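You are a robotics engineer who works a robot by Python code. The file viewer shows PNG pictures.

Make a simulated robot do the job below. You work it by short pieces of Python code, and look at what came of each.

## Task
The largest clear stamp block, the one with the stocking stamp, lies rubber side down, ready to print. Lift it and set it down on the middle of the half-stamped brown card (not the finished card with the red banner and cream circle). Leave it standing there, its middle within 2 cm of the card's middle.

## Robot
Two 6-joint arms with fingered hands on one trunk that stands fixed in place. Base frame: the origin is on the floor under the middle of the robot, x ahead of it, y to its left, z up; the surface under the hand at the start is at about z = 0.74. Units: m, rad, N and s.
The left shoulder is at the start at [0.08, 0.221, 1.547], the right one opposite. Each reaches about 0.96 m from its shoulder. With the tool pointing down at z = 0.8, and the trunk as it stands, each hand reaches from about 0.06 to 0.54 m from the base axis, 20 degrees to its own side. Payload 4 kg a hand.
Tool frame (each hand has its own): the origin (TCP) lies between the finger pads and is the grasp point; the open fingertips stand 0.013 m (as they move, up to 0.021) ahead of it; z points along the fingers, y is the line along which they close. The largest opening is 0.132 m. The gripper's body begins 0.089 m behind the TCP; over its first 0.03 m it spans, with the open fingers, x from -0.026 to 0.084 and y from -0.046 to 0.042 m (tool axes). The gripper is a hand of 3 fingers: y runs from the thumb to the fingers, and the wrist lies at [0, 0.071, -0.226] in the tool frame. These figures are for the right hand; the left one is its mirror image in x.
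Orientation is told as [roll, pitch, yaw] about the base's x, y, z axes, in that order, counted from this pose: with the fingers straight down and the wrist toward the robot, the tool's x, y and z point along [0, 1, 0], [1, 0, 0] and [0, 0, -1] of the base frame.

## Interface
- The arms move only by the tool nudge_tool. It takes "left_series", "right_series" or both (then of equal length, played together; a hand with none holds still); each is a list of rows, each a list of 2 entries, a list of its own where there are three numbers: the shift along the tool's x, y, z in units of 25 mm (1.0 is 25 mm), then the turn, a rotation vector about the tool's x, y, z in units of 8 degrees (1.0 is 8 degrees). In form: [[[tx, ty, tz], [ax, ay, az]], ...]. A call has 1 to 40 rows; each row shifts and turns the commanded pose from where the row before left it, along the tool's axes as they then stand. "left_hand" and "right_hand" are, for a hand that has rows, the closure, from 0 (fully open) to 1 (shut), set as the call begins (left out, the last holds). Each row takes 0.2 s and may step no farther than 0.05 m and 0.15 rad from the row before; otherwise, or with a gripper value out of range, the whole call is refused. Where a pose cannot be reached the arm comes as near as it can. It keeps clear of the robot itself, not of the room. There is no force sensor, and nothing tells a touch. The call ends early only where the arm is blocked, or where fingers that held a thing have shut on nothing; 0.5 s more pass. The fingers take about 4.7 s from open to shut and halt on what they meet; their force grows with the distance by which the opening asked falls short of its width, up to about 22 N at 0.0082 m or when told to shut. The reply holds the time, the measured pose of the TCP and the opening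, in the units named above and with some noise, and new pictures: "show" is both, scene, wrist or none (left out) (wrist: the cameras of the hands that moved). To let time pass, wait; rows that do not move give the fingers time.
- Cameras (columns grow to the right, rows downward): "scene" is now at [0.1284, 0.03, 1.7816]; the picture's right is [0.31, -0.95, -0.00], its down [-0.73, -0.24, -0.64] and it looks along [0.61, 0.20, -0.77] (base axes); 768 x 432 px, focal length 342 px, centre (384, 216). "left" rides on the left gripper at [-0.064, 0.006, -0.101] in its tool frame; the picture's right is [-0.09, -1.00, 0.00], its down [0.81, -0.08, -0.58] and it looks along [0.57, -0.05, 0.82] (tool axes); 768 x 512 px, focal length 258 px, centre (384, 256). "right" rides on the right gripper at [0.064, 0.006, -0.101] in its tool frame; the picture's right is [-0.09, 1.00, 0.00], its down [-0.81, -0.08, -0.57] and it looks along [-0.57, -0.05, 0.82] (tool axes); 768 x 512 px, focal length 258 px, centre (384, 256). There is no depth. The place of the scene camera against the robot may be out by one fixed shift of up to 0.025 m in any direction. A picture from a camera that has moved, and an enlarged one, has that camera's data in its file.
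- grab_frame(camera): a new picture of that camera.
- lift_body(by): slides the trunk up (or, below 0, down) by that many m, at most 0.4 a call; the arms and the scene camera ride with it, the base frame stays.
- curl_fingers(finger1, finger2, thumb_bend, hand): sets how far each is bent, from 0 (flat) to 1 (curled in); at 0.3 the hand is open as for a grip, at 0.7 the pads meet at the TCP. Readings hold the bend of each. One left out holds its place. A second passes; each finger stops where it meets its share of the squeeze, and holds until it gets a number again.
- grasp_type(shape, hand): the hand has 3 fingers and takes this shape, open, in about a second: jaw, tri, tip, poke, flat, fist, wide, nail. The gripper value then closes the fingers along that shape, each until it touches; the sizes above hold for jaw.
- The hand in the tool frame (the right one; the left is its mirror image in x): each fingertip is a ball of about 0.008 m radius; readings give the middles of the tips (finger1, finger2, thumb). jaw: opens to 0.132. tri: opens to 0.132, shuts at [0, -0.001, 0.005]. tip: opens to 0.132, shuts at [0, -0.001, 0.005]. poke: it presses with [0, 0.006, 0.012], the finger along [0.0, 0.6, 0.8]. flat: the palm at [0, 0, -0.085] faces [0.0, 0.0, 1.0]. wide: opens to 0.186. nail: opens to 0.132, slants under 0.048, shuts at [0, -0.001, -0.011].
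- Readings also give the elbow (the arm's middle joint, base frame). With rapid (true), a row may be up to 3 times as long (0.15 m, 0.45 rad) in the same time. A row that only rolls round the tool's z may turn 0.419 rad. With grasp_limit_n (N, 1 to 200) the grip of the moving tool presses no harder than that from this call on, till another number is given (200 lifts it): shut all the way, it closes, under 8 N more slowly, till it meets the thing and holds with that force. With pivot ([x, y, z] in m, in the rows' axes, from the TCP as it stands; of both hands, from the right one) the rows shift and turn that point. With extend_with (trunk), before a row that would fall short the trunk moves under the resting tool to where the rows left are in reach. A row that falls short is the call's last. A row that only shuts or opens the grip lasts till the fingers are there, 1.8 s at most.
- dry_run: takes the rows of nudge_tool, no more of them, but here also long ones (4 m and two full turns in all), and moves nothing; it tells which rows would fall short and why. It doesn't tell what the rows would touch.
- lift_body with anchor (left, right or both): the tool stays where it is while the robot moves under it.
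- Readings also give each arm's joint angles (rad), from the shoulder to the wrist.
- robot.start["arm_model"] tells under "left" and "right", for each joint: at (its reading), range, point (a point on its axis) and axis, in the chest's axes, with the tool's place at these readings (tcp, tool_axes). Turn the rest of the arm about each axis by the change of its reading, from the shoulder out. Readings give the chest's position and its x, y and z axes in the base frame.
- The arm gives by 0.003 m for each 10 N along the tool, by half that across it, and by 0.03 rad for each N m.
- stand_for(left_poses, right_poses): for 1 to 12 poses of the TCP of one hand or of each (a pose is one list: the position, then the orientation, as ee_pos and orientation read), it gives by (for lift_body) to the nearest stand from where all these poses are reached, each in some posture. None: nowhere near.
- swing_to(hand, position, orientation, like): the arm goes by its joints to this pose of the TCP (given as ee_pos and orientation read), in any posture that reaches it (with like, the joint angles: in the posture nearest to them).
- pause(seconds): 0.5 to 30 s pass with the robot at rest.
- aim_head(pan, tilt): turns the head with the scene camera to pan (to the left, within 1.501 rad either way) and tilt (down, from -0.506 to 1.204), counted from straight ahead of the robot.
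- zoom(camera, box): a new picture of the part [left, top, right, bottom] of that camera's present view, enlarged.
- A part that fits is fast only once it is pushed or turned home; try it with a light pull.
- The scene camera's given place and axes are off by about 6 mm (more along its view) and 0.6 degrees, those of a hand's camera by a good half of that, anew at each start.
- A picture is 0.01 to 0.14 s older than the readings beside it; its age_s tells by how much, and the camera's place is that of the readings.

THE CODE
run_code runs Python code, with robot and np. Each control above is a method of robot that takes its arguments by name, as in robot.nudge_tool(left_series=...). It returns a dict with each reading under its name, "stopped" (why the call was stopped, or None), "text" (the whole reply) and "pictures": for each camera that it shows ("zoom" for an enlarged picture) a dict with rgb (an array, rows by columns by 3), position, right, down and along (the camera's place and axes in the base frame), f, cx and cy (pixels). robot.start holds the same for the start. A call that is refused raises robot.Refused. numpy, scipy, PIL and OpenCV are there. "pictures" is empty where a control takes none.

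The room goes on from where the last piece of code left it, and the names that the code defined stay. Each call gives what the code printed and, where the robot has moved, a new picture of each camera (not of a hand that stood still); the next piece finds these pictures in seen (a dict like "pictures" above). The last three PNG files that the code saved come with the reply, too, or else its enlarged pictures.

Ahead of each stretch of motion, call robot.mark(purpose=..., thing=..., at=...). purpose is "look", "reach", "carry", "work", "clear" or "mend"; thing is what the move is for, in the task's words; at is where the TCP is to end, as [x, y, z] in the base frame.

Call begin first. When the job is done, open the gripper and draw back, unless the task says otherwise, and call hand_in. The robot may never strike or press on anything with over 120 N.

Request:
begin()

```text
The code runs in /workdir/runs/start0.
clock: 0.0
left_ee_pos: [0.6363, 0.2437, 0.9681]
left_orientation: [0.002, 0.002, 0.0]
left_finger_gap: 0.1319
left_shape: jaw
left_bend: [0.3, 0.3, 0.3]
left_fingertips: [[-0.0118, 0.0737, 0.0045], [0.0126, 0.0737, 0.0052], [-0.0002, -0.0748, 0.0045]]
left_joint angles: [0.037, 0.84, 0.0, 0.457, -0.026, -1.991, -0.038]
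left_elbow: [0.3816, 0.2323, 1.3258]
right_ee_pos: [0.6013, -0.28, 0.9353]
right_orientation: [0.0, 0.002, 0.001]
right_finger_gap: 0.1318
right_shape: jaw
right_bend: [0.3, 0.3, 0.3]
right_fingertips: [[0.0121, 0.0739, 0.0053], [-0.0118, 0.0739, 0.0049], [0.0004, -0.0746, 0.0035]]
right_joint angles: [0.101, 0.684, 0.0, 0.648, -0.072, -2.025, -0.11]
right_elbow: [0.3452, -0.2492, 1.2791]
trunk travel left (down, up): [-0.799, 0.041]
chest position: [0.0051, 0.0013, 1.5466]
chest axes: [[1.0, -0.0002, -0.0038], [0.0002, 1.0, 0.0001], [0.0038, -0.0001, 1.0]]
head pan, tilt: [0.318, 0.876]
at 0 s; pictures: scene, right, left
```

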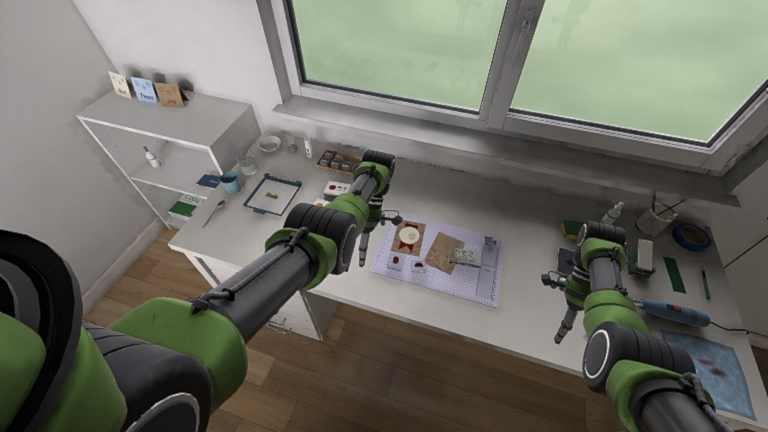

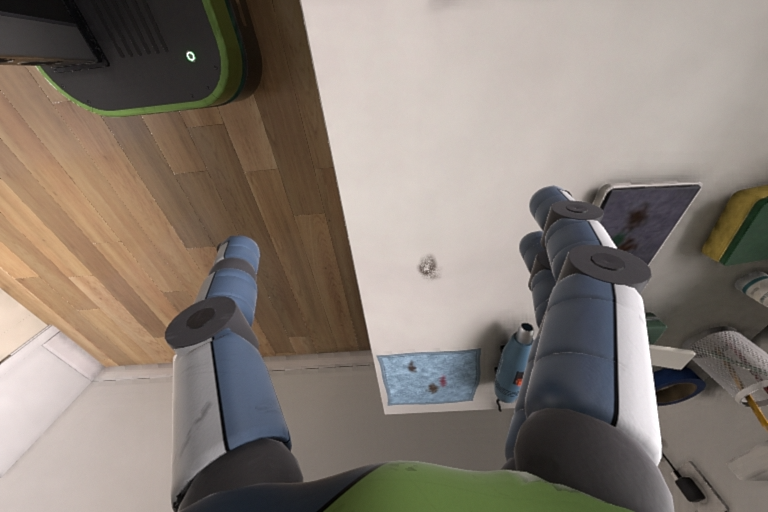

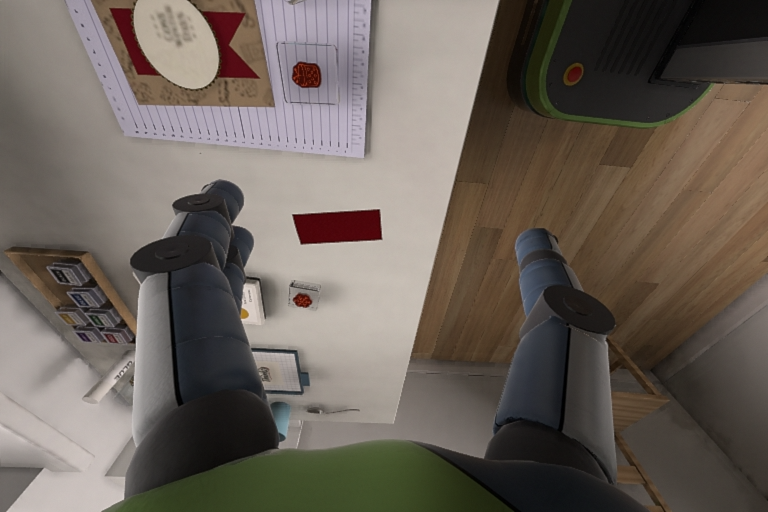

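```python
from PIL import Image
def sv(p,name):
    Image.fromarray(p['rgb']).save(name)
print(robot.start.keys())
r=robot.zoom(camera='scene',box=[360,205,520,315]); z1=r['pictures']['zoom']; sv(z1,'z1.png')
print({k:v for k,v in z1.items() if k!='rgb'}, z1['rgb'].shape)
r=robot.zoom(camera='scene',box=[375,235,445,285]); z2=r['pictures']['zoom']; sv(z2,'z2.png')
r=robot.zoom(camera='scene',box=[420,225,510,285]); z3=r['pictures']['zoom']; sv(z3,'z3.png')
print(robot.start['arm_model'])
```

```text
dict_keys(['stopped', 'text', 'clock', 'left_ee_pos', 'left_orientation', 'left_finger_gap', 'left_shape', 'left_bend', 'left_fingertips', 'left_joint angles', 'left_elbow', 'right_ee_pos', 'right_orientation', 'right_finger_gap', 'right_shape', 'right_bend', 'right_fingertips', 'right_joint angles', 'right_elbow', 'trunk travel left (down, up)', 'chest position', 'chest axes', 'head pan, tilt', 'pictures', 'arm_model'])
{'position': array([0.1284, 0.03  , 1.7816]), 'right': array([ 0.3118, -0.9502, -0.0013]), 'down': array([-0.7321, -0.2394, -0.6377]), 'along': array([ 0.6057,  0.1998, -0.7702]), 'f': 1342.1, 'cx': 164.1, 'cy': 43.2, 'age_s': 0.084} (432, 768, 3)
{'left': {'at': [0.0363, 0.84003, 0.0, 0.4564, -0.02566, -1.99177, -0.03857], 'range': [[-1.8675, 1.8675], [-1.15192, 2.16421], [0.0, 0.0], [0.03491, 2.56563], [-2.86234, 2.86234], [-2.00713, 2.00713], [-3.00197, 3.00197]], 'point': [[0.0738, 0.221, 0.104], [0.0742, 0.221, 0.0004], [0.1582, 0.224, -0.0744], [0.3794, 0.232, -0.2205], [0.4746, 0.2355, -0.2863], [0.6986, 0.2436, -0.3485], [0.6539, 0.2436, -0.4024]], 'axis': [[-0.0038, 0.0001, 1.0], [0.0363, -0.9993, 0.0002], [0.0, 0.0, 0.0], [0.0363, -0.9993, 0.0002], [-0.963, -0.035, 0.2674], [0.0295, -0.9993, -0.0245], [0.6382, 0.0, 0.7699]], 'slides': [False, False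, False, False, False, False, False], 'tcp': [0.6292, 0.2436, -0.5745], 'tool_axes': [[0.0002, 1.0, -0.0001], [1.0, -0.0002, 0.006], [0.006, -0.0001, -1.0]]}, 'right': {'at': [0.1014, 0.68469, 0.0, 0.64752, -0.07208, -2.02441, -0.10943], 'range': [[-1.8675, 1.8675], [-1.15192, 2.16421], [0.0, 0.0], [0.03491, 2.56563], [-2.86234, 2.86234], [-2.00713, 2.00713], [-3.00197, 3.00197]], 'point': [[0.0738, -0.2207, 0.1041], [0.0742, -0.2207, 0.0004], [0.1453, -0.2279, -0.0864], [0.3404, -0.2477, -0.265], [0.4375, -0.2576, -0.3274], [0.6625, -0.2805, -0.3815], [0.6179, -0.2805, -0.4354]], 'axis': [[0.0038, -0.0001, -1.0], [-0.1013, -0.9949, -0.0003], [0.0, 0.0, 0.0], [-0.1013, -0.9949, -0.0003], [0.9676, -0.0984, -0.2326], [-0.0844, -0.994, 0.0697], [-0.638, 0.0002, -0.77]], 'slides': [False, False, False, False, False, False, False], 'tcp': [0.5932, -0.2805, -0.6075], 'tool_axes': [[0.0003, 1.0, 0.0], [1.0, -0.0003, 0.0062], [0.0062, 0.0, -1.0]]}}
at 0 s; pictures: z1.png, z2.png, z3.png
```

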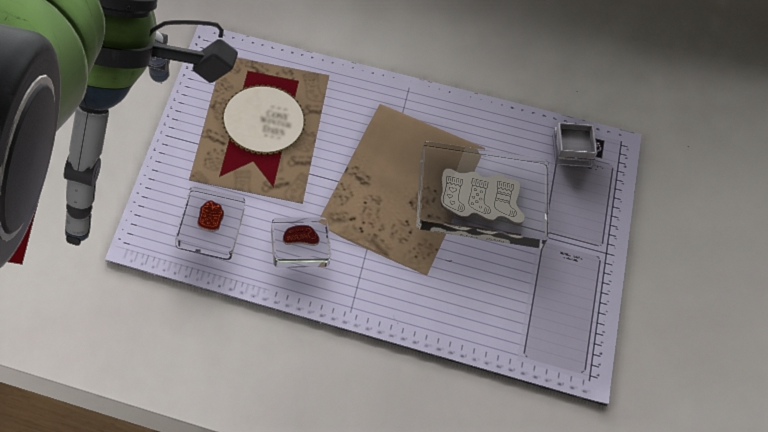

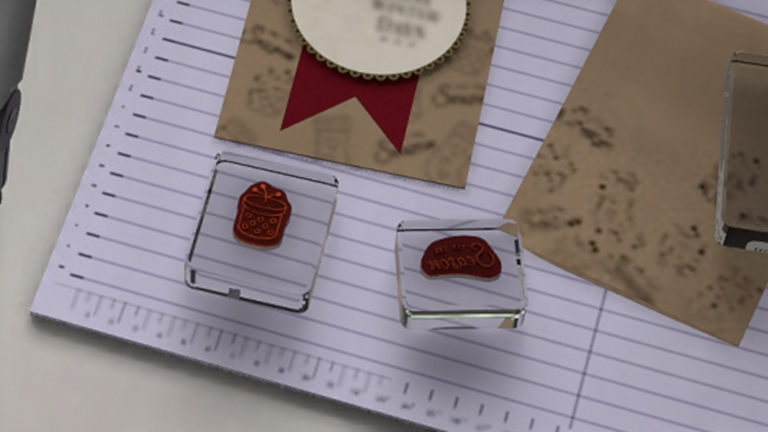

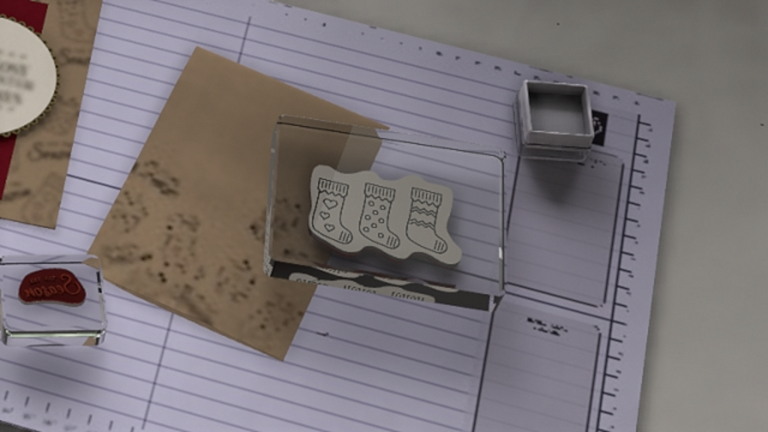

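```python
def ray(p,u,v):
    d=np.array(p['along'])+np.array(p['right'])*(u-p['cx'])/p['f']+np.array(p['down'])*(v-p['cy'])/p['f']
    return np.array(p['position']),d/np.linalg.norm(d)
def onz(p,u,v,z):
    o,d=ray(p,u,v); return o+d*(z-o[2])/d[2]
def proj(p,X):
    q=np.array(X)-np.array(p['position']); w=q@np.array(p['along'])
    return np.array([p['cx']+p['f']*(q@np.array(p['right']))/w, p['cy']+p['f']*(q@np.array(p['down']))/w])
def tri(*rs):
    A=np.zeros((3,3));b=np.zeros(3)
    for o,d in rs:
        M=np.eye(3)-np.outer(d,d);A+=M;b+=M@o
    X=np.linalg.solve(A,b)
    return X,[np.linalg.norm(np.cross(X-o,d)) for o,d in rs]
np.set_printoptions(precision=4,suppress=True)
L0=robot.start['pictures']['left'];R0=robot.start['pictures']['right'];S0=robot.start['pictures']['scene']
print('mat near-left',tri(ray(z1,107,261),ray(L0,365,157)))
print('mat far-left',tri(ray(z1,198,27),ray(L0,125,136)))
print('fin card near-left',tri(ray(z1,190,180),ray(L0,275,107)))
for n,(u,v) in dict(a=(197,46),b=(388,128),c=(284,361),d=(82,272)).items(): print('card',n,onz(z3,u,v,0.743))
for n,(u,v) in dict(a=(279,116),b=(505,152),c=(503,296),d=(265,262)).items(): print('block top',n,onz(z3,u,v,0.765))
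r=robot.zoom(camera='scene',box=[440,228,486,262]); z4=r['pictures']['zoom']; sv(z4,'z4.png')
r=robot.zoom(camera='left',box=[200,0,400,170]); z5=r['pictures']['zoom']; sv(z5,'z5.png')
r=robot.zoom(camera='scene',box=[230,130,390,230]); z6=r['pictures']['zoom']; sv(z6,'z6.png')
```

```text
mat near-left (array([0.6551, 0.2493, 0.8085]), [np.float64(0.004866837666942387), np.float64(0.004866837666942495)])
mat far-left (array([1.3427, 0.3802, 0.2932]), [np.float64(0.0015618882769527168), np.float64(0.0015618882769525525)])
fin card near-left (array([0.7124, 0.2011, 0.8733]), [np.float64(0.00032283662374013594), np.float64(0.00032283662374012233)])
card a [0.938  0.0768 0.743 ]
card b [ 0.9167 -0.0279  0.743 ]
card c [ 0.7654 -0.0033  0.743 ]
card d [0.7837 0.1008 0.743 ]
block top a [0.8903 0.0269 0.765 ]
block top b [ 0.9036 -0.0847  0.765 ]
block top c [ 0.8194 -0.0953  0.765 ]
block top d [0.8028 0.0166 0.765 ]
at 0 s; pictures: z4.png, z5.png, z6.png
```

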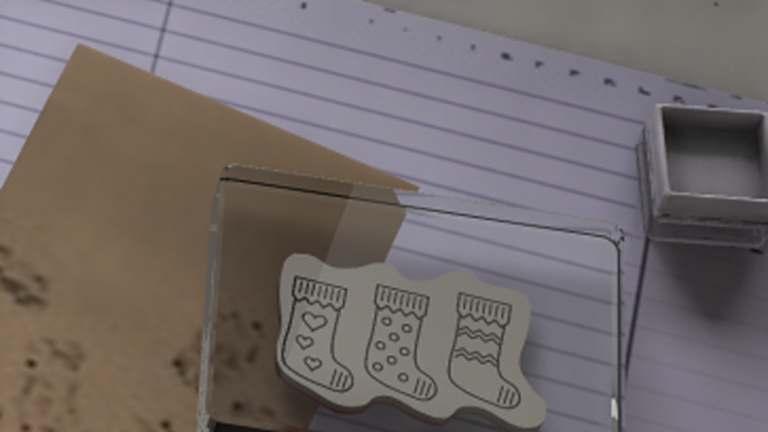

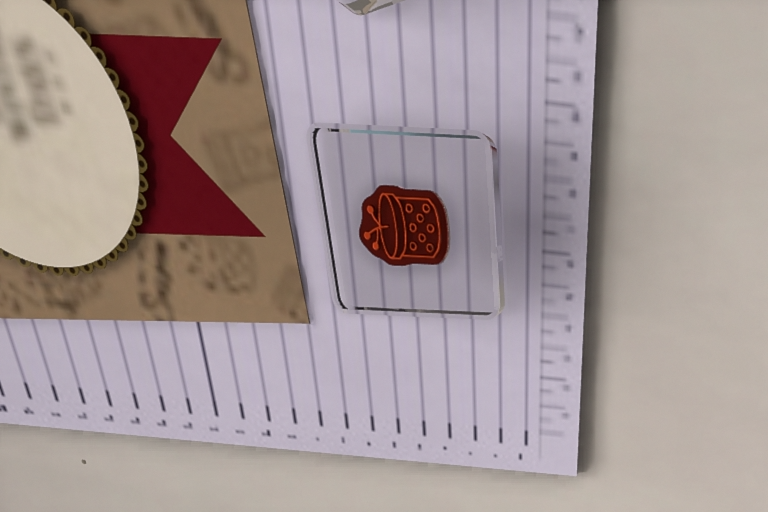

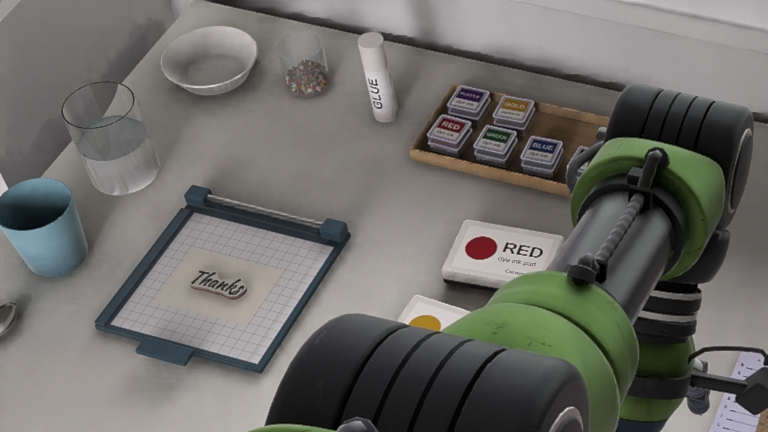

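```python
pairs={'matNL':((107,261),z1,(578,474),z5),'matFL':((198,27),z1,(125,136),L0),'cardNL':((215,137),z2,(309,323),z5),
 'banL':((280,130),z2,(266,237),z5),'banR':((402,154),z2,(222,38),z5),'banM':((356,96),z2,(171,135),z5)}
for z in (0.72,0.74,0.76,0.78):
    print(z)
    for k,(a,pa,b,pb) in pairs.items():
        A=onz(pa,*a,z);B=onz(pb,*b,z);print('  ',k,A,B,B-A)
print(L0['position'],R0['position'])
for yaw in (0,0.12,0.5,0.9,1.2,1.57):
  for pitch in (0,-0.2,-0.4,-0.6):
    print(yaw,pitch,robot.stand_for(right_poses=[[0.85,-0.035,0.76,0,pitch,yaw]])['text'][:200].replace('\n',' | '))
```

```text
0.72
   matNL [0.7039 0.2747 0.72  ] [0.6596 0.2676 0.72  ] [-0.0444 -0.0071  0.    ]
   matFL [0.9949 0.2788 0.72  ] [0.9573 0.2693 0.72  ] [-0.0376 -0.0094  0.    ]
   cardNL [0.8108 0.2302 0.72  ] [0.7669 0.2205 0.72  ] [-0.0439 -0.0097  0.    ]
   banL [0.8229 0.2046 0.72  ] [0.7786 0.1938 0.72  ] [-0.0444 -0.0108  0.    ]
   banR [0.8274 0.1514 0.72  ] [0.7832 0.1399 0.72  ] [-0.0442 -0.0115  0.    ]
   banM [0.8502 0.1783 0.72  ] [0.8062 0.1669 0.72  ] [-0.044  -0.0113  0.    ]
0.74
   matNL [0.6931 0.2701 0.74  ] [0.6586 0.2624 0.74  ] [-0.0345 -0.0077  0.    ]
   matFL [0.9786 0.2741 0.74  ] [0.9392 0.2641 0.74  ] [-0.0394 -0.01    0.    ]
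   cardNL [0.7979 0.2264 0.74  ] [0.7597 0.218  0.74  ] [-0.0382 -0.0084  0.    ]
   banL [0.8098 0.2013 0.74  ] [0.7708 0.1928 0.74  ] [-0.0391 -0.0085  0.    ]
   banR [0.8142 0.1491 0.74  ] [0.7751 0.142  0.74  ] [-0.039 -0.007  0.   ]
   banM [0.8366 0.1755 0.74  ] [0.7968 0.1675 0.74  ] [-0.0398 -0.0079  0.    ]
0.76
   matNL [0.6822 0.2655 0.76  ] [0.6576 0.2572 0.76  ] [-0.0246 -0.0082  0.    ]
   matFL [0.9623 0.2694 0.76  ] [0.9212 0.2588 0.76  ] [-0.0411 -0.0106  0.    ]
   cardNL [0.785  0.2226 0.76  ] [0.7526 0.2155 0.76  ] [-0.0324 -0.0071  0.    ]
   banL [0.7968 0.198  0.76  ] [0.763  0.1919 0.76  ] [-0.0338 -0.0061  0.    ]
   banR [0.801  0.1468 0.76  ] [0.7671 0.1442 0.76  ] [-0.0339 -0.0026  0.    ]
   banM [0.823  0.1727 0.76  ] [0.7874 0.1682 0.76  ] [-0.0356 -0.0045  0.    ]
0.78
   matNL [0.6714 0.2609 0.78  ] [0.6567 0.2521 0.78  ] [-0.0147 -0.0088  0.    ]
   matFL [0.9459 0.2647 0.78  ] [0.9032 0.2535 0.78  ] [-0.0428 -0.0112  0.    ]
   cardNL [0.7722 0.2188 0.78  ] [0.7455 0.2131 0.78  ] [-0.0267 -0.0058  0.    ]
   banL [0.7837 0.1947 0.78  ] [0.7552 0.191  0.78  ] [-0.0285 -0.0038  0.    ]
   banR [0.7879 0.1445 0.78  ] [0.759  0.1464 0.78  ] [-0.0288  0.0019  0.    ]
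   banM [0.8094 0.1699 0.78  ] [0.7781 0.1688 0.78  ] [-0.0314 -0.0011  0.    ]
[0.6428 0.1775 1.0687] [ 0.6074 -0.2172  1.036 ]
0 0 by: None
0 -0.2 by: None
0 -0.4 by: None
0 -0.6 by: None
0.12 0 by: None
0.12 -0.2 by: None
0.12 -0.4 by: None
0.12 -0.6 by: None
0.5 0 by: None
0.5 -0.2 by: None
0.5 -0.4 by: None
0.5 -0.6 by: None
0.9 0 by: None
0.9 -0.2 by: None
0.9 -0.4 by: None
0.9 -0.6 by: None
1.2 0 by: None
1.2 -0.2 by: None
1.2 -0.4 by: None
1.2 -0.6 by: None
1.57 0 by: None
1.57 -0.2 by: None
1.57 -0.4 by: None
1.57 -0.6 by: None
at 0 s; pictures: scene
```

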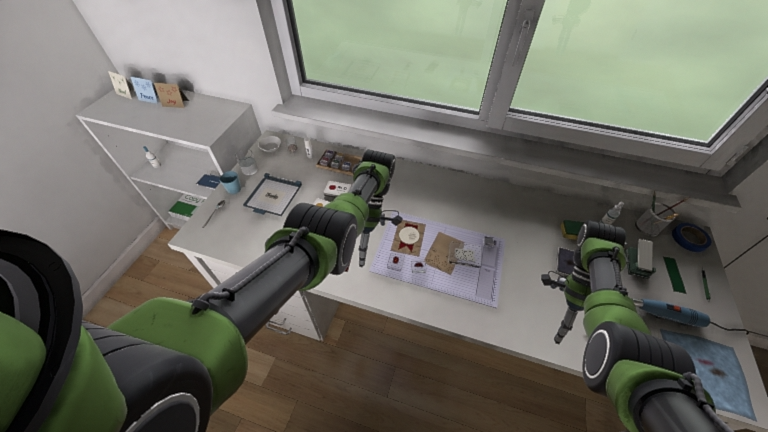

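```python
from scipy.spatial.transform import Rotation as Rot
for hand in ('right','left'):
  for x in (0.78,0.815):
    for yaw in (0,0.12,0.5,-0.5,1.57,-1.57):
      out=[]
      for pitch in (0,-0.2,-0.4,-0.6):
        r=robot.stand_for(**{hand+'_poses':[[x,-0.042,0.76,0,pitch,yaw]]})
        out.append(r['text'][:60].replace('\n',' | '))
      print(hand,x,yaw,out)
```

```text
right 0.78 0 ['by: None', 'by: None', 'by: None', 'by: -0.4']
right 0.78 0.12 ['by: None', 'by: None', 'by: None', 'by: -0.4']
right 0.78 0.5 ['by: None', 'by: None', 'by: None', 'by: -0.4']
right 0.78 -0.5 ['by: None', 'by: None', 'by: None', 'by: None']
right 0.78 1.57 ['by: None', 'by: None', 'by: None', 'by: None']
right 0.78 -1.57 ['by: None', 'by: None', 'by: None', 'by: None']
right 0.815 0 ['by: None', 'by: None', 'by: None', 'by: None']
right 0.815 0.12 ['by: None', 'by: None', 'by: None', 'by: None']
right 0.815 0.5 ['by: None', 'by: None', 'by: None', 'by: None']
right 0.815 -0.5 ['by: None', 'by: None', 'by: None', 'by: None']
right 0.815 1.57 ['by: None', 'by: None', 'by: None', 'by: None']
right 0.815 -1.57 ['by: None', 'by: None', 'by: None', 'by: None']
left 0.78 0 ['by: None', 'by: None', 'by: None', 'by: None']
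left 0.78 0.12 ['by: None', 'by: None', 'by: None', 'by: None']
left 0.78 0.5 ['by: None', 'by: None', 'by: None', 'by: None']
left 0.78 -0.5 ['by: None', 'by: None', 'by: None', 'by: None']
left 0.78 1.57 ['by: None', 'by: None', 'by: None', 'by: None']
left 0.78 -1.57 ['by: None', 'by: None', 'by: None', 'by: None']
left 0.815 0 ['by: None', 'by: None', 'by: None', 'by: None']
left 0.815 0.12 ['by: None', 'by: None', 'by: None', 'by: None']
left 0.815 0.5 ['by: None', 'by: None', 'by: None', 'by: None']
left 0.815 -0.5 ['by: None', 'by: None', 'by: None', 'by: None']
left 0.815 1.57 ['by: None', 'by: None', 'by: None', 'by: None']
left 0.815 -1.57 ['by: None', 'by: None', 'by: None', 'by: None']
at 0 s; pictures: scene
```

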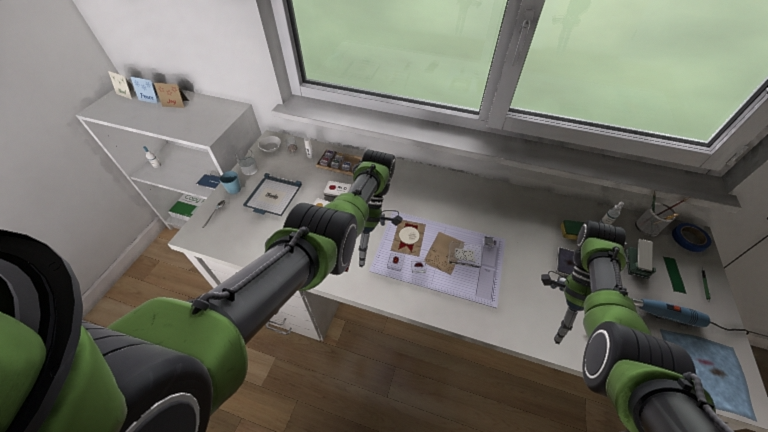

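```python
from scipy.optimize import least_squares
AM=robot.start['arm_model']
Rbase=np.array([[0,1,0],[1,0,0],[0,0,-1.]]).T
def ori2R(o): return Rot.from_euler('xyz',o).as_matrix()@Rbase
def R2ori(R): return Rot.from_matrix(R@Rbase.T).as_euler('xyz')
CH0=np.array(robot.start['chest position']);CA=np.array(robot.start['chest axes']).T
def fk(hand,q,dz=0,full=False):
    m=AM[hand];R=np.eye(3);t=np.zeros(3);pts=[]
    for i in range(7):
        a=np.array(m['axis'][i]);p=np.array(m['point'][i])
        pts.append(CA@(R@p+t)+CH0+[0,0,dz])
        if np.linalg.norm(a)<.5: continue
        Ri=Rot.from_rotvec(a/np.linalg.norm(a)*(q[i]-m['at'][i])).as_matrix()
        t=R@(p-Ri@p)+t;R=R@Ri
    P=CA@(R@np.array(m['tcp'])+t)+CH0+[0,0,dz];RR=CA@R@np.array(m['tool_axes']).T
    return (P,RR,pts) if full else (P,RR)
idx=[0,1,3,4,5,6]
def ik(hand,P,R,dz,q0):
    rg=np.array(AM[hand]['range'])[idx]
    def f(x):
        q=np.zeros(7);q[idx]=x;p,r=fk(hand,q,dz)
        return np.r_[p-P,0.2*Rot.from_matrix(r@R.T).as_rotvec()]
    s=least_squares(f,np.clip(np.array(q0)[idx],rg[:,0]+1e-3,rg[:,1]-1e-3),bounds=(rg[:,0],rg[:,1]),max_nfev=60)
    q=np.zeros(7);q[idx]=s.x;return q,np.linalg.norm(s.fun)
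def ikbest(hand,P,R,dz):
    best=None
    for q7 in (-2.5,-1.2,1.2,2.5):
        q,e=ik(hand,P,R,dz,[0,1.2,0,0.5,0,-1,q7])
        if best is None or e<best[1]-1e-5: best=(q,e)
    return best
print(fk('right',robot.start['right_joint angles']))
G=np.array([0.815,-0.042,0.757]);C=np.array([0.812,0.028,0.757])
def RR(yaw_rel,tilt,byaw=0.12):
    return Rot.from_euler('z',byaw).as_matrix()@Rot.from_euler('y',-tilt).as_matrix()@Rot.from_euler('z',yaw_rel).as_matrix()@Rbase
for hand,yr,tilts in (('right',np.pi,(0,0.05,0.1)),('left',np.pi,(0,0.05,0.1)),('right',-np.pi/2,(0.15,0.25,0.35)),('left',np.pi/2,(0.15,0.25,0.35))):
    for t in tilts:
        for dz in (-0.4,-0.5):
            a=ikbest(hand,G,RR(yr,t),dz);b=ikbest(hand,C,RR(yr,t),dz)
            print(hand,round(yr,2),t,dz,a[0].round(2),round(a[1],4),b[0].round(2),round(b[1],4))
        o=list(R2ori(RR(yr,t)))
        print('   stand',robot.stand_for(**{hand+'_poses':[list(G)+o,list(C)+o]})['text'])
```

```text
(array([ 0.5956, -0.2789,  0.9366]), array([[-0.0003,  1.    ,  0.0016],
       [ 1.    ,  0.0003,  0.0006],
       [ 0.0006,  0.0016, -1.    ]]))
right 3.14 0 -0.4 [-0.25  1.04  0.    0.62 -0.1  -0.97 -2.99] 0.0 [-0.35  1.24  0.    0.21 -0.21 -0.77 -2.82] 0.0015
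right 3.14 0 -0.5 [-0.25  1.09  0.    0.8  -0.09 -1.21 -3.  ] 0.0016 [-0.35  1.19  0.    0.6  -0.16 -1.12 -2.9 ] 0.0
   stand by: None
right 3.14 0.05 -0.4 [-0.25  0.97  0.    0.74 -0.11 -0.97 -2.98] 0.0 [-0.35  1.09  0.    0.5  -0.2  -0.87 -2.84] 0.0
right 3.14 0.05 -0.5 [-0.25  1.04  0.    0.9  -0.1  -1.2  -3.  ] 0.0015 [-0.35  1.12  0.    0.73 -0.17 -1.13 -2.9 ] 0.0
   stand by: None
right 3.14 0.1 -0.4 [-0.25  0.92  0.    0.83 -0.12 -0.96 -2.98] 0.0 [-0.35  1.02  0.    0.65 -0.22 -0.89 -2.84] 0.0
right 3.14 0.1 -0.5 [-0.25  1.    0.    0.98 -0.11 -1.18 -3.  ] 0.0013 [-0.35  1.07  0.    0.83 -0.18 -1.12 -2.9 ] 0.0
   stand by: None
left 3.14 0 -0.4 [-0.39  1.24  0.    0.21 -0.43 -0.82 -2.44] 0.0116 [-0.3   1.09  0.    0.53 -0.32 -0.98 -2.63] 0.0
left 3.14 0 -0.5 [-0.39  1.38  0.    0.21 -0.38 -0.99 -2.52] 0.0007 [-0.3   1.12  0.    0.74 -0.28 -1.23 -2.72] 0.0
   stand by: None
left 3.14 0.05 -0.4 [-0.4   1.23  0.    0.21 -0.48 -0.81 -2.4 ] 0.0056 [-0.3   1.01  0.    0.66 -0.34 -1.   -2.63] 0.0
left 3.14 0.05 -0.5 [-0.4   1.23  0.    0.52 -0.39 -1.1  -2.56] 0.0 [-0.3   1.07  0.    0.84 -0.3  -1.22 -2.72] 0.0
   stand by: None
left 3.14 0.1 -0.4 [-0.4   1.2   0.    0.26 -0.52 -0.81 -2.38] 0.0 [-0.31  0.96  0.    0.76 -0.36 -1.   -2.63] 0.0
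left 3.14 0.1 -0.5 [-0.4   1.16  0.    0.65 -0.41 -1.12 -2.57] 0.0 [-0.31  1.03  0.    0.92 -0.32 -1.21 -2.71] 0.0
   stand by: None
right -1.57 0.15 -0.4 [-0.15  1.24  0.    0.21  0.72 -1.31  1.4 ] 0.011 [-0.24  1.24  0.    0.21  0.71 -1.22  1.46] 0.018
right -1.57 0.15 -0.5 [-0.14  1.38  0.    0.21  0.7  -1.45  1.5 ] 0.0002 [-0.24  1.38  0.    0.21  0.69 -1.37  1.57] 0.0071
   stand by: None
right -1.57 0.25 -0.4 [-0.15  1.13  0.    0.43  0.71 -1.35  1.42] 0.0 [-0.24  1.23  0.    0.21  0.72 -1.19  1.41] 0.0043
right -1.57 0.25 -0.5 [-0.15  1.14  0.    0.7   0.69 -1.57  1.6 ] 0.0 [-0.24  1.2   0.    0.56  0.67 -1.45  1.63] 0.0
   stand by: None
right -1.57 0.35 -0.4 [-0.15  0.97  0.    0.72  0.7  -1.38  1.44] 0.0 [-0.25  1.03  0.    0.59  0.69 -1.26  1.48] 0.0
right -1.57 0.35 -0.5 [-0.15  1.03  0.    0.9   0.69 -1.56  1.59] 0.0 [-0.25  1.07  0.    0.8   0.65 -1.46  1.64] 0.0
   stand by: None
left 1.57 0.15 -0.4 [-0.28  1.24  0.    0.21  0.67 -1.06  1.69] 0.0135 [-0.18  1.24  0.    0.21  0.68 -1.17  1.63] 0.0007
left 1.57 0.15 -0.5 [-0.28  1.38  0.    0.21  0.62 -1.21  1.8 ] 0.0024 [-0.18  1.18  0.    0.63  0.62 -1.45  1.86] 0.0
   stand by: None
left 1.57 0.25 -0.4 [-0.29  1.23  0.    0.21  0.65 -1.02  1.66] 0.0005 [-0.19  1.01  0.    0.66  0.62 -1.26  1.73] 0.0
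left 1.57 0.25 -0.5 [-0.29  1.17  0.    0.64  0.56 -1.32  1.88] 0.0 [-0.19  1.06  0.    0.85  0.59 -1.46  1.86] 0.0
   stand by: None
left 1.57 0.35 -0.4 [-0.3   1.01  0.    0.64  0.56 -1.11  1.75] 0.0 [-0.2   0.9   0.    0.85  0.59 -1.25  1.72] 0.0
left 1.57 0.35 -0.5 [-0.3   1.06  0.    0.84  0.52 -1.32  1.89] 0.0 [-0.2   0.98  0.    1.    0.56 -1.44  1.85] 0.0
   stand by: -0.5
at 0 s; pictures: scene
```

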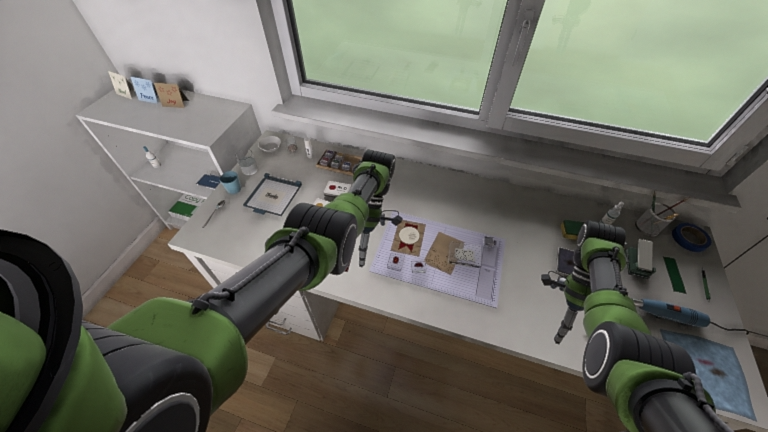

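```python
r=robot.zoom(camera='scene',box=[440,236,494,272]); z7=r['pictures']['zoom']; sv(z7,'z7.png')
r=robot.zoom(camera='scene',box=[418,226,478,280]); z8=r['pictures']['zoom']; sv(z8,'z8.png')
r=robot.zoom(camera='left',box=[260,260,350,330]); z9=r['pictures']['zoom']; sv(z9,'z9.png')
```

```text
at 0 s; pictures: z7.png, z8.png, z9.png
```

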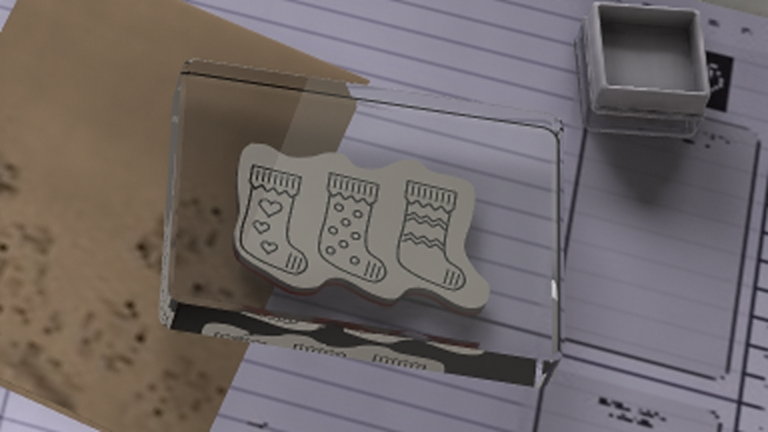

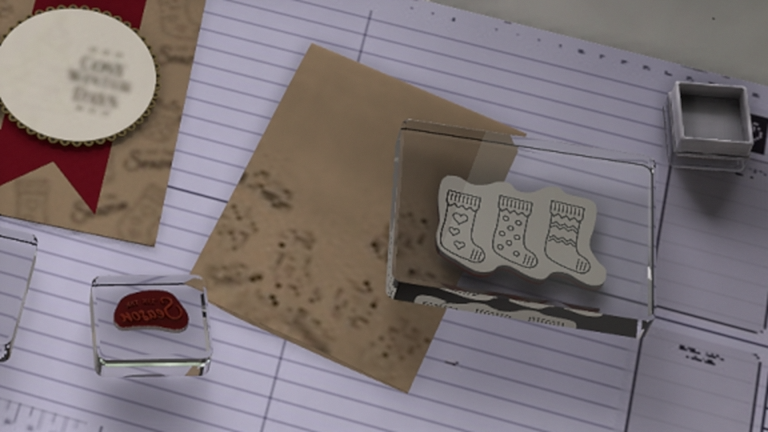

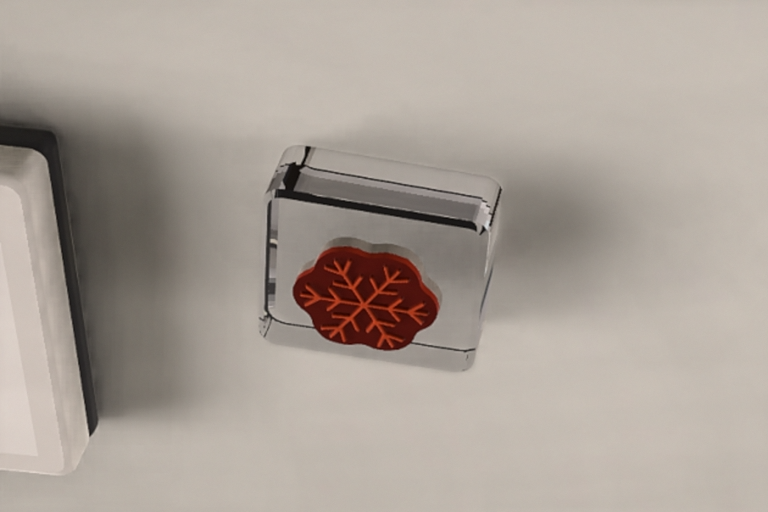

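```python
from scipy.spatial.transform import Slerp
def ease(n,ramp=0.25):
    t=(np.arange(n)+.5)/n; v=np.minimum(1,np.minimum(t,1-t)/ramp); s=np.cumsum(v); return s/s[-1]
def path(P0,Ra,P1,Rb,n,ramp=0.25):
    sl=Slerp([0,1],Rot.from_matrix([Ra,Rb]))
    return [(P0+(P1-P0)*s,sl(min(s,1)).as_matrix()) for s in ease(n,ramp)]
def rows(P0,Ra,poses):
    out=[];P,R=np.array(P0),Ra
    for p,r in poses:
        out.append([(R.T@(p-P)/0.025).tolist(),(Rot.from_matrix(R.T@r).as_rotvec()/np.radians(8)).tolist()]);P,R=p,r
    return out
def cur(st,h): return np.array(st[h+'_ee_pos']),ori2R(st[h+'_orientation'])
st=robot.start
Rg=RR(-np.pi/2,0.30,0.13)
goals={'right':(np.array([0.675,-0.125,0.885]),Rg),'left':(np.array([0.735,0.244,0.95]),RR(np.pi/2,0.35,0))}
ser={}
for h,(P1,Rb) in goals.items():
    P0,Ra=cur(st,h);ps=path(P0,Ra,P1,Rb,16);ser[h+'_series']=rows(P0,Ra,ps)
    q=np.array(st[h+'_joint angles'])
    print(h,'max step',max(np.linalg.norm(r[0]) for r in ser[h+'_series'])*.025,max(np.linalg.norm(r[1]) for r in ser[h+'_series'])*np.radians(8))
    for p,r in ps[::3]:
        q,e=ik(h,p,r,0,q);print('  ',q.round(2),round(e,4))
    for dz in (-.1,-.2,-.3,-.4):
        q,e=ik(h,P1,Rb,dz,q);print('  dz',dz,q.round(2),round(e,4),'elbow',fk(h,q,dz,True)[2][3])
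    if h=='right':
        for p,r in ((G-Rg[:,2]*0.07,Rg),(G,Rg),(G+[0,0,.04],Rg),(C,RR(-np.pi/2,0.3,-0.155))):
            q,e=ik(h,p,r,-.4,q);print('  job',p,q.round(2),round(e,4),'elbow',fk(h,q,-.4,True)[2][3])
print(robot.dry_run(**ser)['text'])
```

```text
right max step 0.014904040279959932 0.12228906347897484
   [ 0.1   0.73  0.    0.55 -0.06 -1.98 -0.09] 0.0
   [ 0.1   0.76  0.    0.48  0.13 -1.9   0.12] 0.0
   [ 0.09  0.73  0.    0.49  0.39 -1.75  0.43] 0.0
   [ 0.06  0.65  0.    0.6   0.61 -1.56  0.72] 0.0
   [ 0.    0.57  0.    0.68  0.76 -1.3   0.97] 0.0
   [-0.03  0.55  0.    0.7   0.8  -1.17  1.06] 0.0
  dz -0.1 [-0.03  0.45  0.    1.17  0.73 -1.44  1.32] 0.0 elbow [ 0.2749 -0.2137  1.1247]
  dz -0.2 [-0.03  0.47  0.    1.43  0.73 -1.65  1.51] 0.0 elbow [ 0.2816 -0.2135  1.0288]
  dz -0.3 [-0.03  0.56  0.    1.58  0.76 -1.83  1.68] 0.0 elbow [ 0.3095 -0.2127  0.9484]
  dz -0.4 [-0.03  0.7   0.    1.66  0.81 -1.99  1.85] 0.0 elbow [ 0.3501 -0.2115  0.8847]
  job [ 0.7945 -0.0447  0.8239] [-0.15  0.96  0.    0.94  0.69 -1.59  1.6 ] 0.0 elbow [ 0.4053 -0.1719  0.9638]
  job [ 0.815 -0.042  0.757] [-0.14  1.04  0.    0.6   0.71 -1.38  1.43] 0.0 elbow [ 0.4179 -0.1702  0.9888]
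  job [ 0.815 -0.042  0.797] [-0.14  1.04  0.    0.71  0.7  -1.47  1.5 ] 0.0 elbow [ 0.4183 -0.1701  0.9896]
  job [0.812 0.028 0.757] [-0.28  1.01  0.    0.64  0.56 -1.15  1.79] 0.0 elbow [ 0.4045 -0.1263  0.9806]
left max step 0.00836219585063906 0.13348370754122085
   [ 0.04  0.96  0.    0.21 -0.01 -1.87 -0.02] 0.0002
   [ 0.08  0.96  0.    0.21  0.15 -1.81  0.15] 0.0024
   [ 0.13  0.95  0.    0.21  0.4  -1.67  0.4 ] 0.0012
   [ 0.16  0.8   0.    0.48  0.61 -1.57  0.7 ] 0.0
   [ 0.16  0.69  0.    0.64  0.75 -1.36  0.97] 0.0
   [ 0.16  0.66  0.    0.69  0.79 -1.25  1.06] 0.0
  dz -0.1 [ 0.16  0.6   0.    1.1   0.74 -1.5   1.31] 0.0 elbow [0.3179 0.2604 1.1574]
  dz -0.2 [ 0.16  0.64  0.    1.32  0.75 -1.69  1.48] 0.0 elbow [0.3306 0.2624 1.0687]
  dz -0.3 [ 0.16  0.75  0.    1.43  0.78 -1.86  1.64] 0.0 elbow [0.3589 0.267  0.998 ]
  dz -0.4 [ 0.16  0.91  0.    1.46  0.83 -1.98  1.78] 0.0 elbow [0.3938 0.2725 0.9451]
every row is in reach
left fingertips at the last pose, as now bent (base frame): [[0.745, 0.318, 0.95], [0.723, 0.318, 0.942], [0.734, 0.169, 0.948]]
right fingertips at the last pose, as now bent (base frame): [[0.695, -0.197, 0.884], [0.672, -0.2, 0.877], [0.664, -0.051, 0.882]]
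at 0 s; pictures: scene
```

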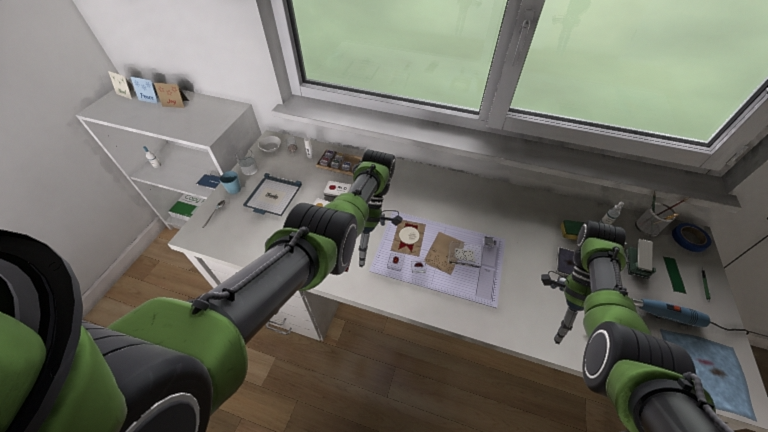

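```python
goals={'right':(np.array([0.705,-0.10,0.885]),RR(-np.pi/2,0.43,0.13)),'left':(np.array([0.76,0.244,0.965]),RR(np.pi/2,0.55,0))}
ser={}
for h,(P1,Rb) in goals.items():
    P0,Ra=cur(st,h);ps=path(P0,Ra,P1,Rb,16);ser[h+'_series']=rows(P0,Ra,ps)
    q=np.array(st[h+'_joint angles'])
    print(h,'max step',max(np.linalg.norm(r[0]) for r in ser[h+'_series'])*.025,max(np.linalg.norm(r[1]) for r in ser[h+'_series'])*np.radians(8))
    for p,r in ps[::3]:
        q,e=ik(h,p,r,0,q);print('  ',q.round(2),round(e,4))
    for dz in (-.2,-.4):
        q,e=ik(h,P1,Rb,dz,q);print('  dz',dz,q.round(2),round(e,4),'elbow',fk(h,q,dz,True)[2][3])
print(robot.dry_run(**ser)['text'])
print('table edge',onz(L0,450,200,0.74),onz(R0,340,200,0.74))
```

```text
right max step 0.017811470243138963 0.1244887462202456
   [ 0.1   0.73  0.    0.55 -0.06 -1.98 -0.09] 0.0
   [ 0.1   0.77  0.    0.47  0.14 -1.88  0.11] 0.0
   [ 0.08  0.74  0.    0.47  0.42 -1.7   0.4 ] 0.0
   [ 0.04  0.67  0.    0.55  0.65 -1.47  0.65] 0.0
   [-0.03  0.61  0.    0.59  0.83 -1.16  0.86] 0.0
   [-0.07  0.6   0.    0.57  0.89 -1.01  0.91] 0.0
  dz -0.2 [-0.07  0.47  0.    1.39  0.72 -1.5   1.43] 0.0 elbow [ 0.2829 -0.2054  1.0299]
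  dz -0.4 [-0.07  0.69  0.    1.64  0.76 -1.85  1.75] 0.0 elbow [ 0.3472 -0.201   0.8823]
left max step 0.010311600129088739 0.1371377281143428
   [ 0.04  0.96  0.    0.21 -0.01 -1.87 -0.02] 0.0001
   [ 0.08  0.96  0.    0.21  0.17 -1.79  0.13] 0.0002
   [ 0.14  0.83  0.    0.47  0.44 -1.74  0.39] 0.0
   [ 0.18  0.71  0.    0.65  0.66 -1.56  0.65] 0.0
   [ 0.17  0.62  0.    0.77  0.82 -1.29  0.86] 0.0
   [ 0.16  0.59  0.    0.8   0.87 -1.15  0.93] 0.0
  dz -0.2 [ 0.16  0.59  0.    1.38  0.77 -1.56  1.37] 0.0 elbow [0.3173 0.2613 1.0571]
  dz -0.4 [ 0.16  0.86  0.    1.53  0.82 -1.86  1.67] 0.0 elbow [0.3852 0.2725 0.9323]
every row is in reach
left fingertips at the last pose, as now bent (base frame): [[0.77, 0.318, 0.968], [0.75, 0.318, 0.956], [0.759, 0.169, 0.963]]
right fingertips at the last pose, as now bent (base frame): [[0.725, -0.172, 0.886], [0.703, -0.175, 0.876], [0.695, -0.026, 0.882]]
table edge [0.5407 0.3073 0.74  ] [ 0.5415 -0.3366  0.74  ]
at 0 s; pictures: scene
```

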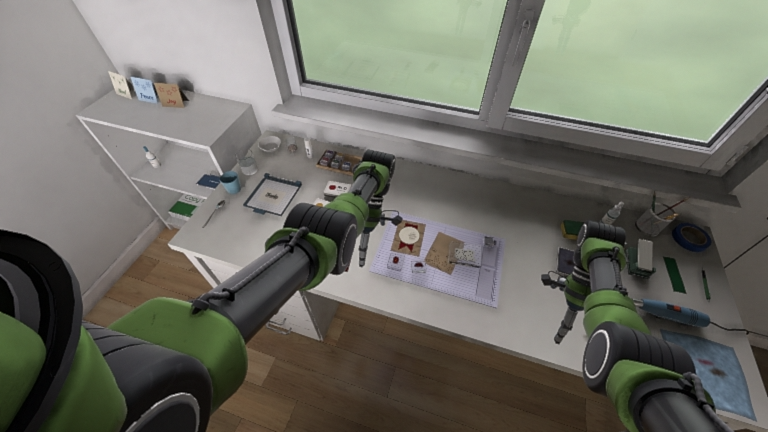

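```python
robot.mark(purpose='reach',thing='largest clear stamp block with the stocking stamp',at=[0.815,-0.042,0.765])
st=robot.nudge_tool(**ser)
print(st['text'])
if st['stopped'] is None:
    st=robot.lift_body(by=-0.4,anchor='both')
    print(st['text'])
```

```text
clock: 4.6
left_ee_pos: [0.7566, 0.2443, 0.966]
left_orientation: [-0.555, 0.003, 1.566]
left_finger_gap: 0.1319
left_shape: jaw
left_bend: [0.3, 0.3, 0.3]
left_fingertips: [[-0.0118, 0.0737, 0.0045], [0.0126, 0.0737, 0.0052], [-0.0002, -0.0748, 0.0045]]
left_joint angles: [0.168, 0.553, 0.0, 0.871, 0.867, -1.18, 0.944]
left_elbow: [0.3061, 0.2591, 1.2492]
right_ee_pos: [0.7021, -0.101, 0.8855]
right_orientation: [0.429, 0.003, -1.442]
right_finger_gap: 0.1318
right_shape: jaw
right_bend: [0.3, 0.3, 0.3]
right_fingertips: [[0.0121, 0.0739, 0.0053], [-0.0118, 0.0739, 0.0049], [0.0004, -0.0746, 0.0035]]
right_joint angles: [-0.068, 0.55, 0.0, 0.668, 0.874, -1.044, 0.956]
right_elbow: [0.3102, -0.2061, 1.2446]
left joints allow a turn about the tool's z of: [4.363, -1.396]
right joints allow a turn about the tool's z of: [1.222, -0.524]
trunk travel left (down, up): [-0.799, 0.041]
chest position: [0.0061, 0.0002, 1.5463]
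chest axes: [[1.0, 0.0, -0.0033], [0.0, 1.0, -0.0004], [0.0033, 0.0004, 1.0]]
head pan, tilt: [0.318, 0.876]
clock: 10.9
left_ee_pos: [0.7576, 0.2436, 0.9667]
left_orientation: [-0.555, 0.003, 1.566]
left_finger_gap: 0.1319
left_shape: jaw
left_bend: [0.3, 0.3, 0.3]
left_fingertips: [[-0.0118, 0.0737, 0.0045], [0.0126, 0.0737, 0.0052], [-0.0002, -0.0748, 0.0045]]
left_joint angles: [0.169, 0.852, 0.0, 1.566, 0.829, -1.869, 1.677]
left_elbow: [0.3795, 0.271, 0.9302]
right_ee_pos: [0.7023, -0.1013, 0.8863]
right_orientation: [0.429, 0.003, -1.442]
right_finger_gap: 0.1318
right_shape: jaw
right_bend: [0.3, 0.3, 0.3]
right_fingertips: [[0.0121, 0.0739, 0.0053], [-0.0118, 0.0739, 0.0049], [0.0004, -0.0746, 0.0035]]
right_joint angles: [-0.068, 0.681, 0.0, 1.669, 0.764, -1.862, 1.768]
right_elbow: [0.3478, -0.2048, 0.8809]
trunk travel left (down, up): [-0.399, 0.441]
chest position: [0.0046, 0.0007, 1.1482]
chest axes: [[1.0, 0.0, -0.0039], [0.0, 1.0, -0.0004], [0.0039, 0.0004, 1.0]]
head pan, tilt: [0.318, 0.876]
at 11 s; pictures: scene, right, left
```

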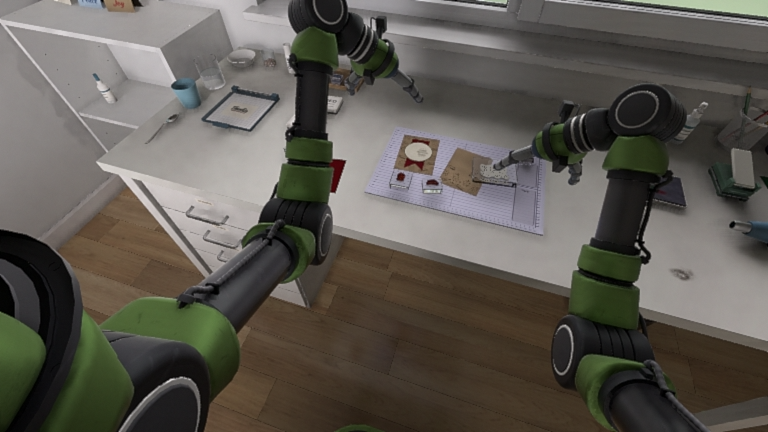

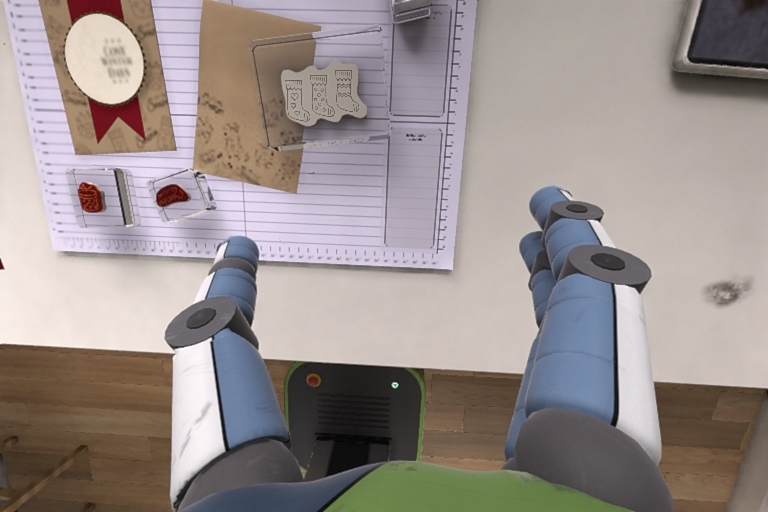

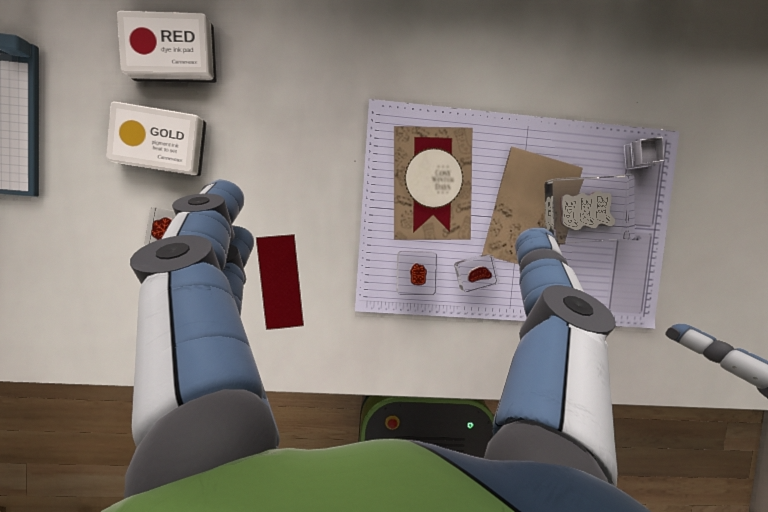

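```python
R1=seen['right'];L1=seen['left'];S1=seen['scene']
def zm(cam,box,name):
    p=robot.zoom(camera=cam,box=box)['pictures']['zoom'];sv(p,name);return p
zr=zm('right',[150,0,450,200],'zr.png')
zl=zm('left',[470,135,665,265],'zl.png')
zs=zm('scene',[432,138,544,201],'zs.png')
```

```text
at 11 s; pictures: zr.png, zl.png, zs.png
```

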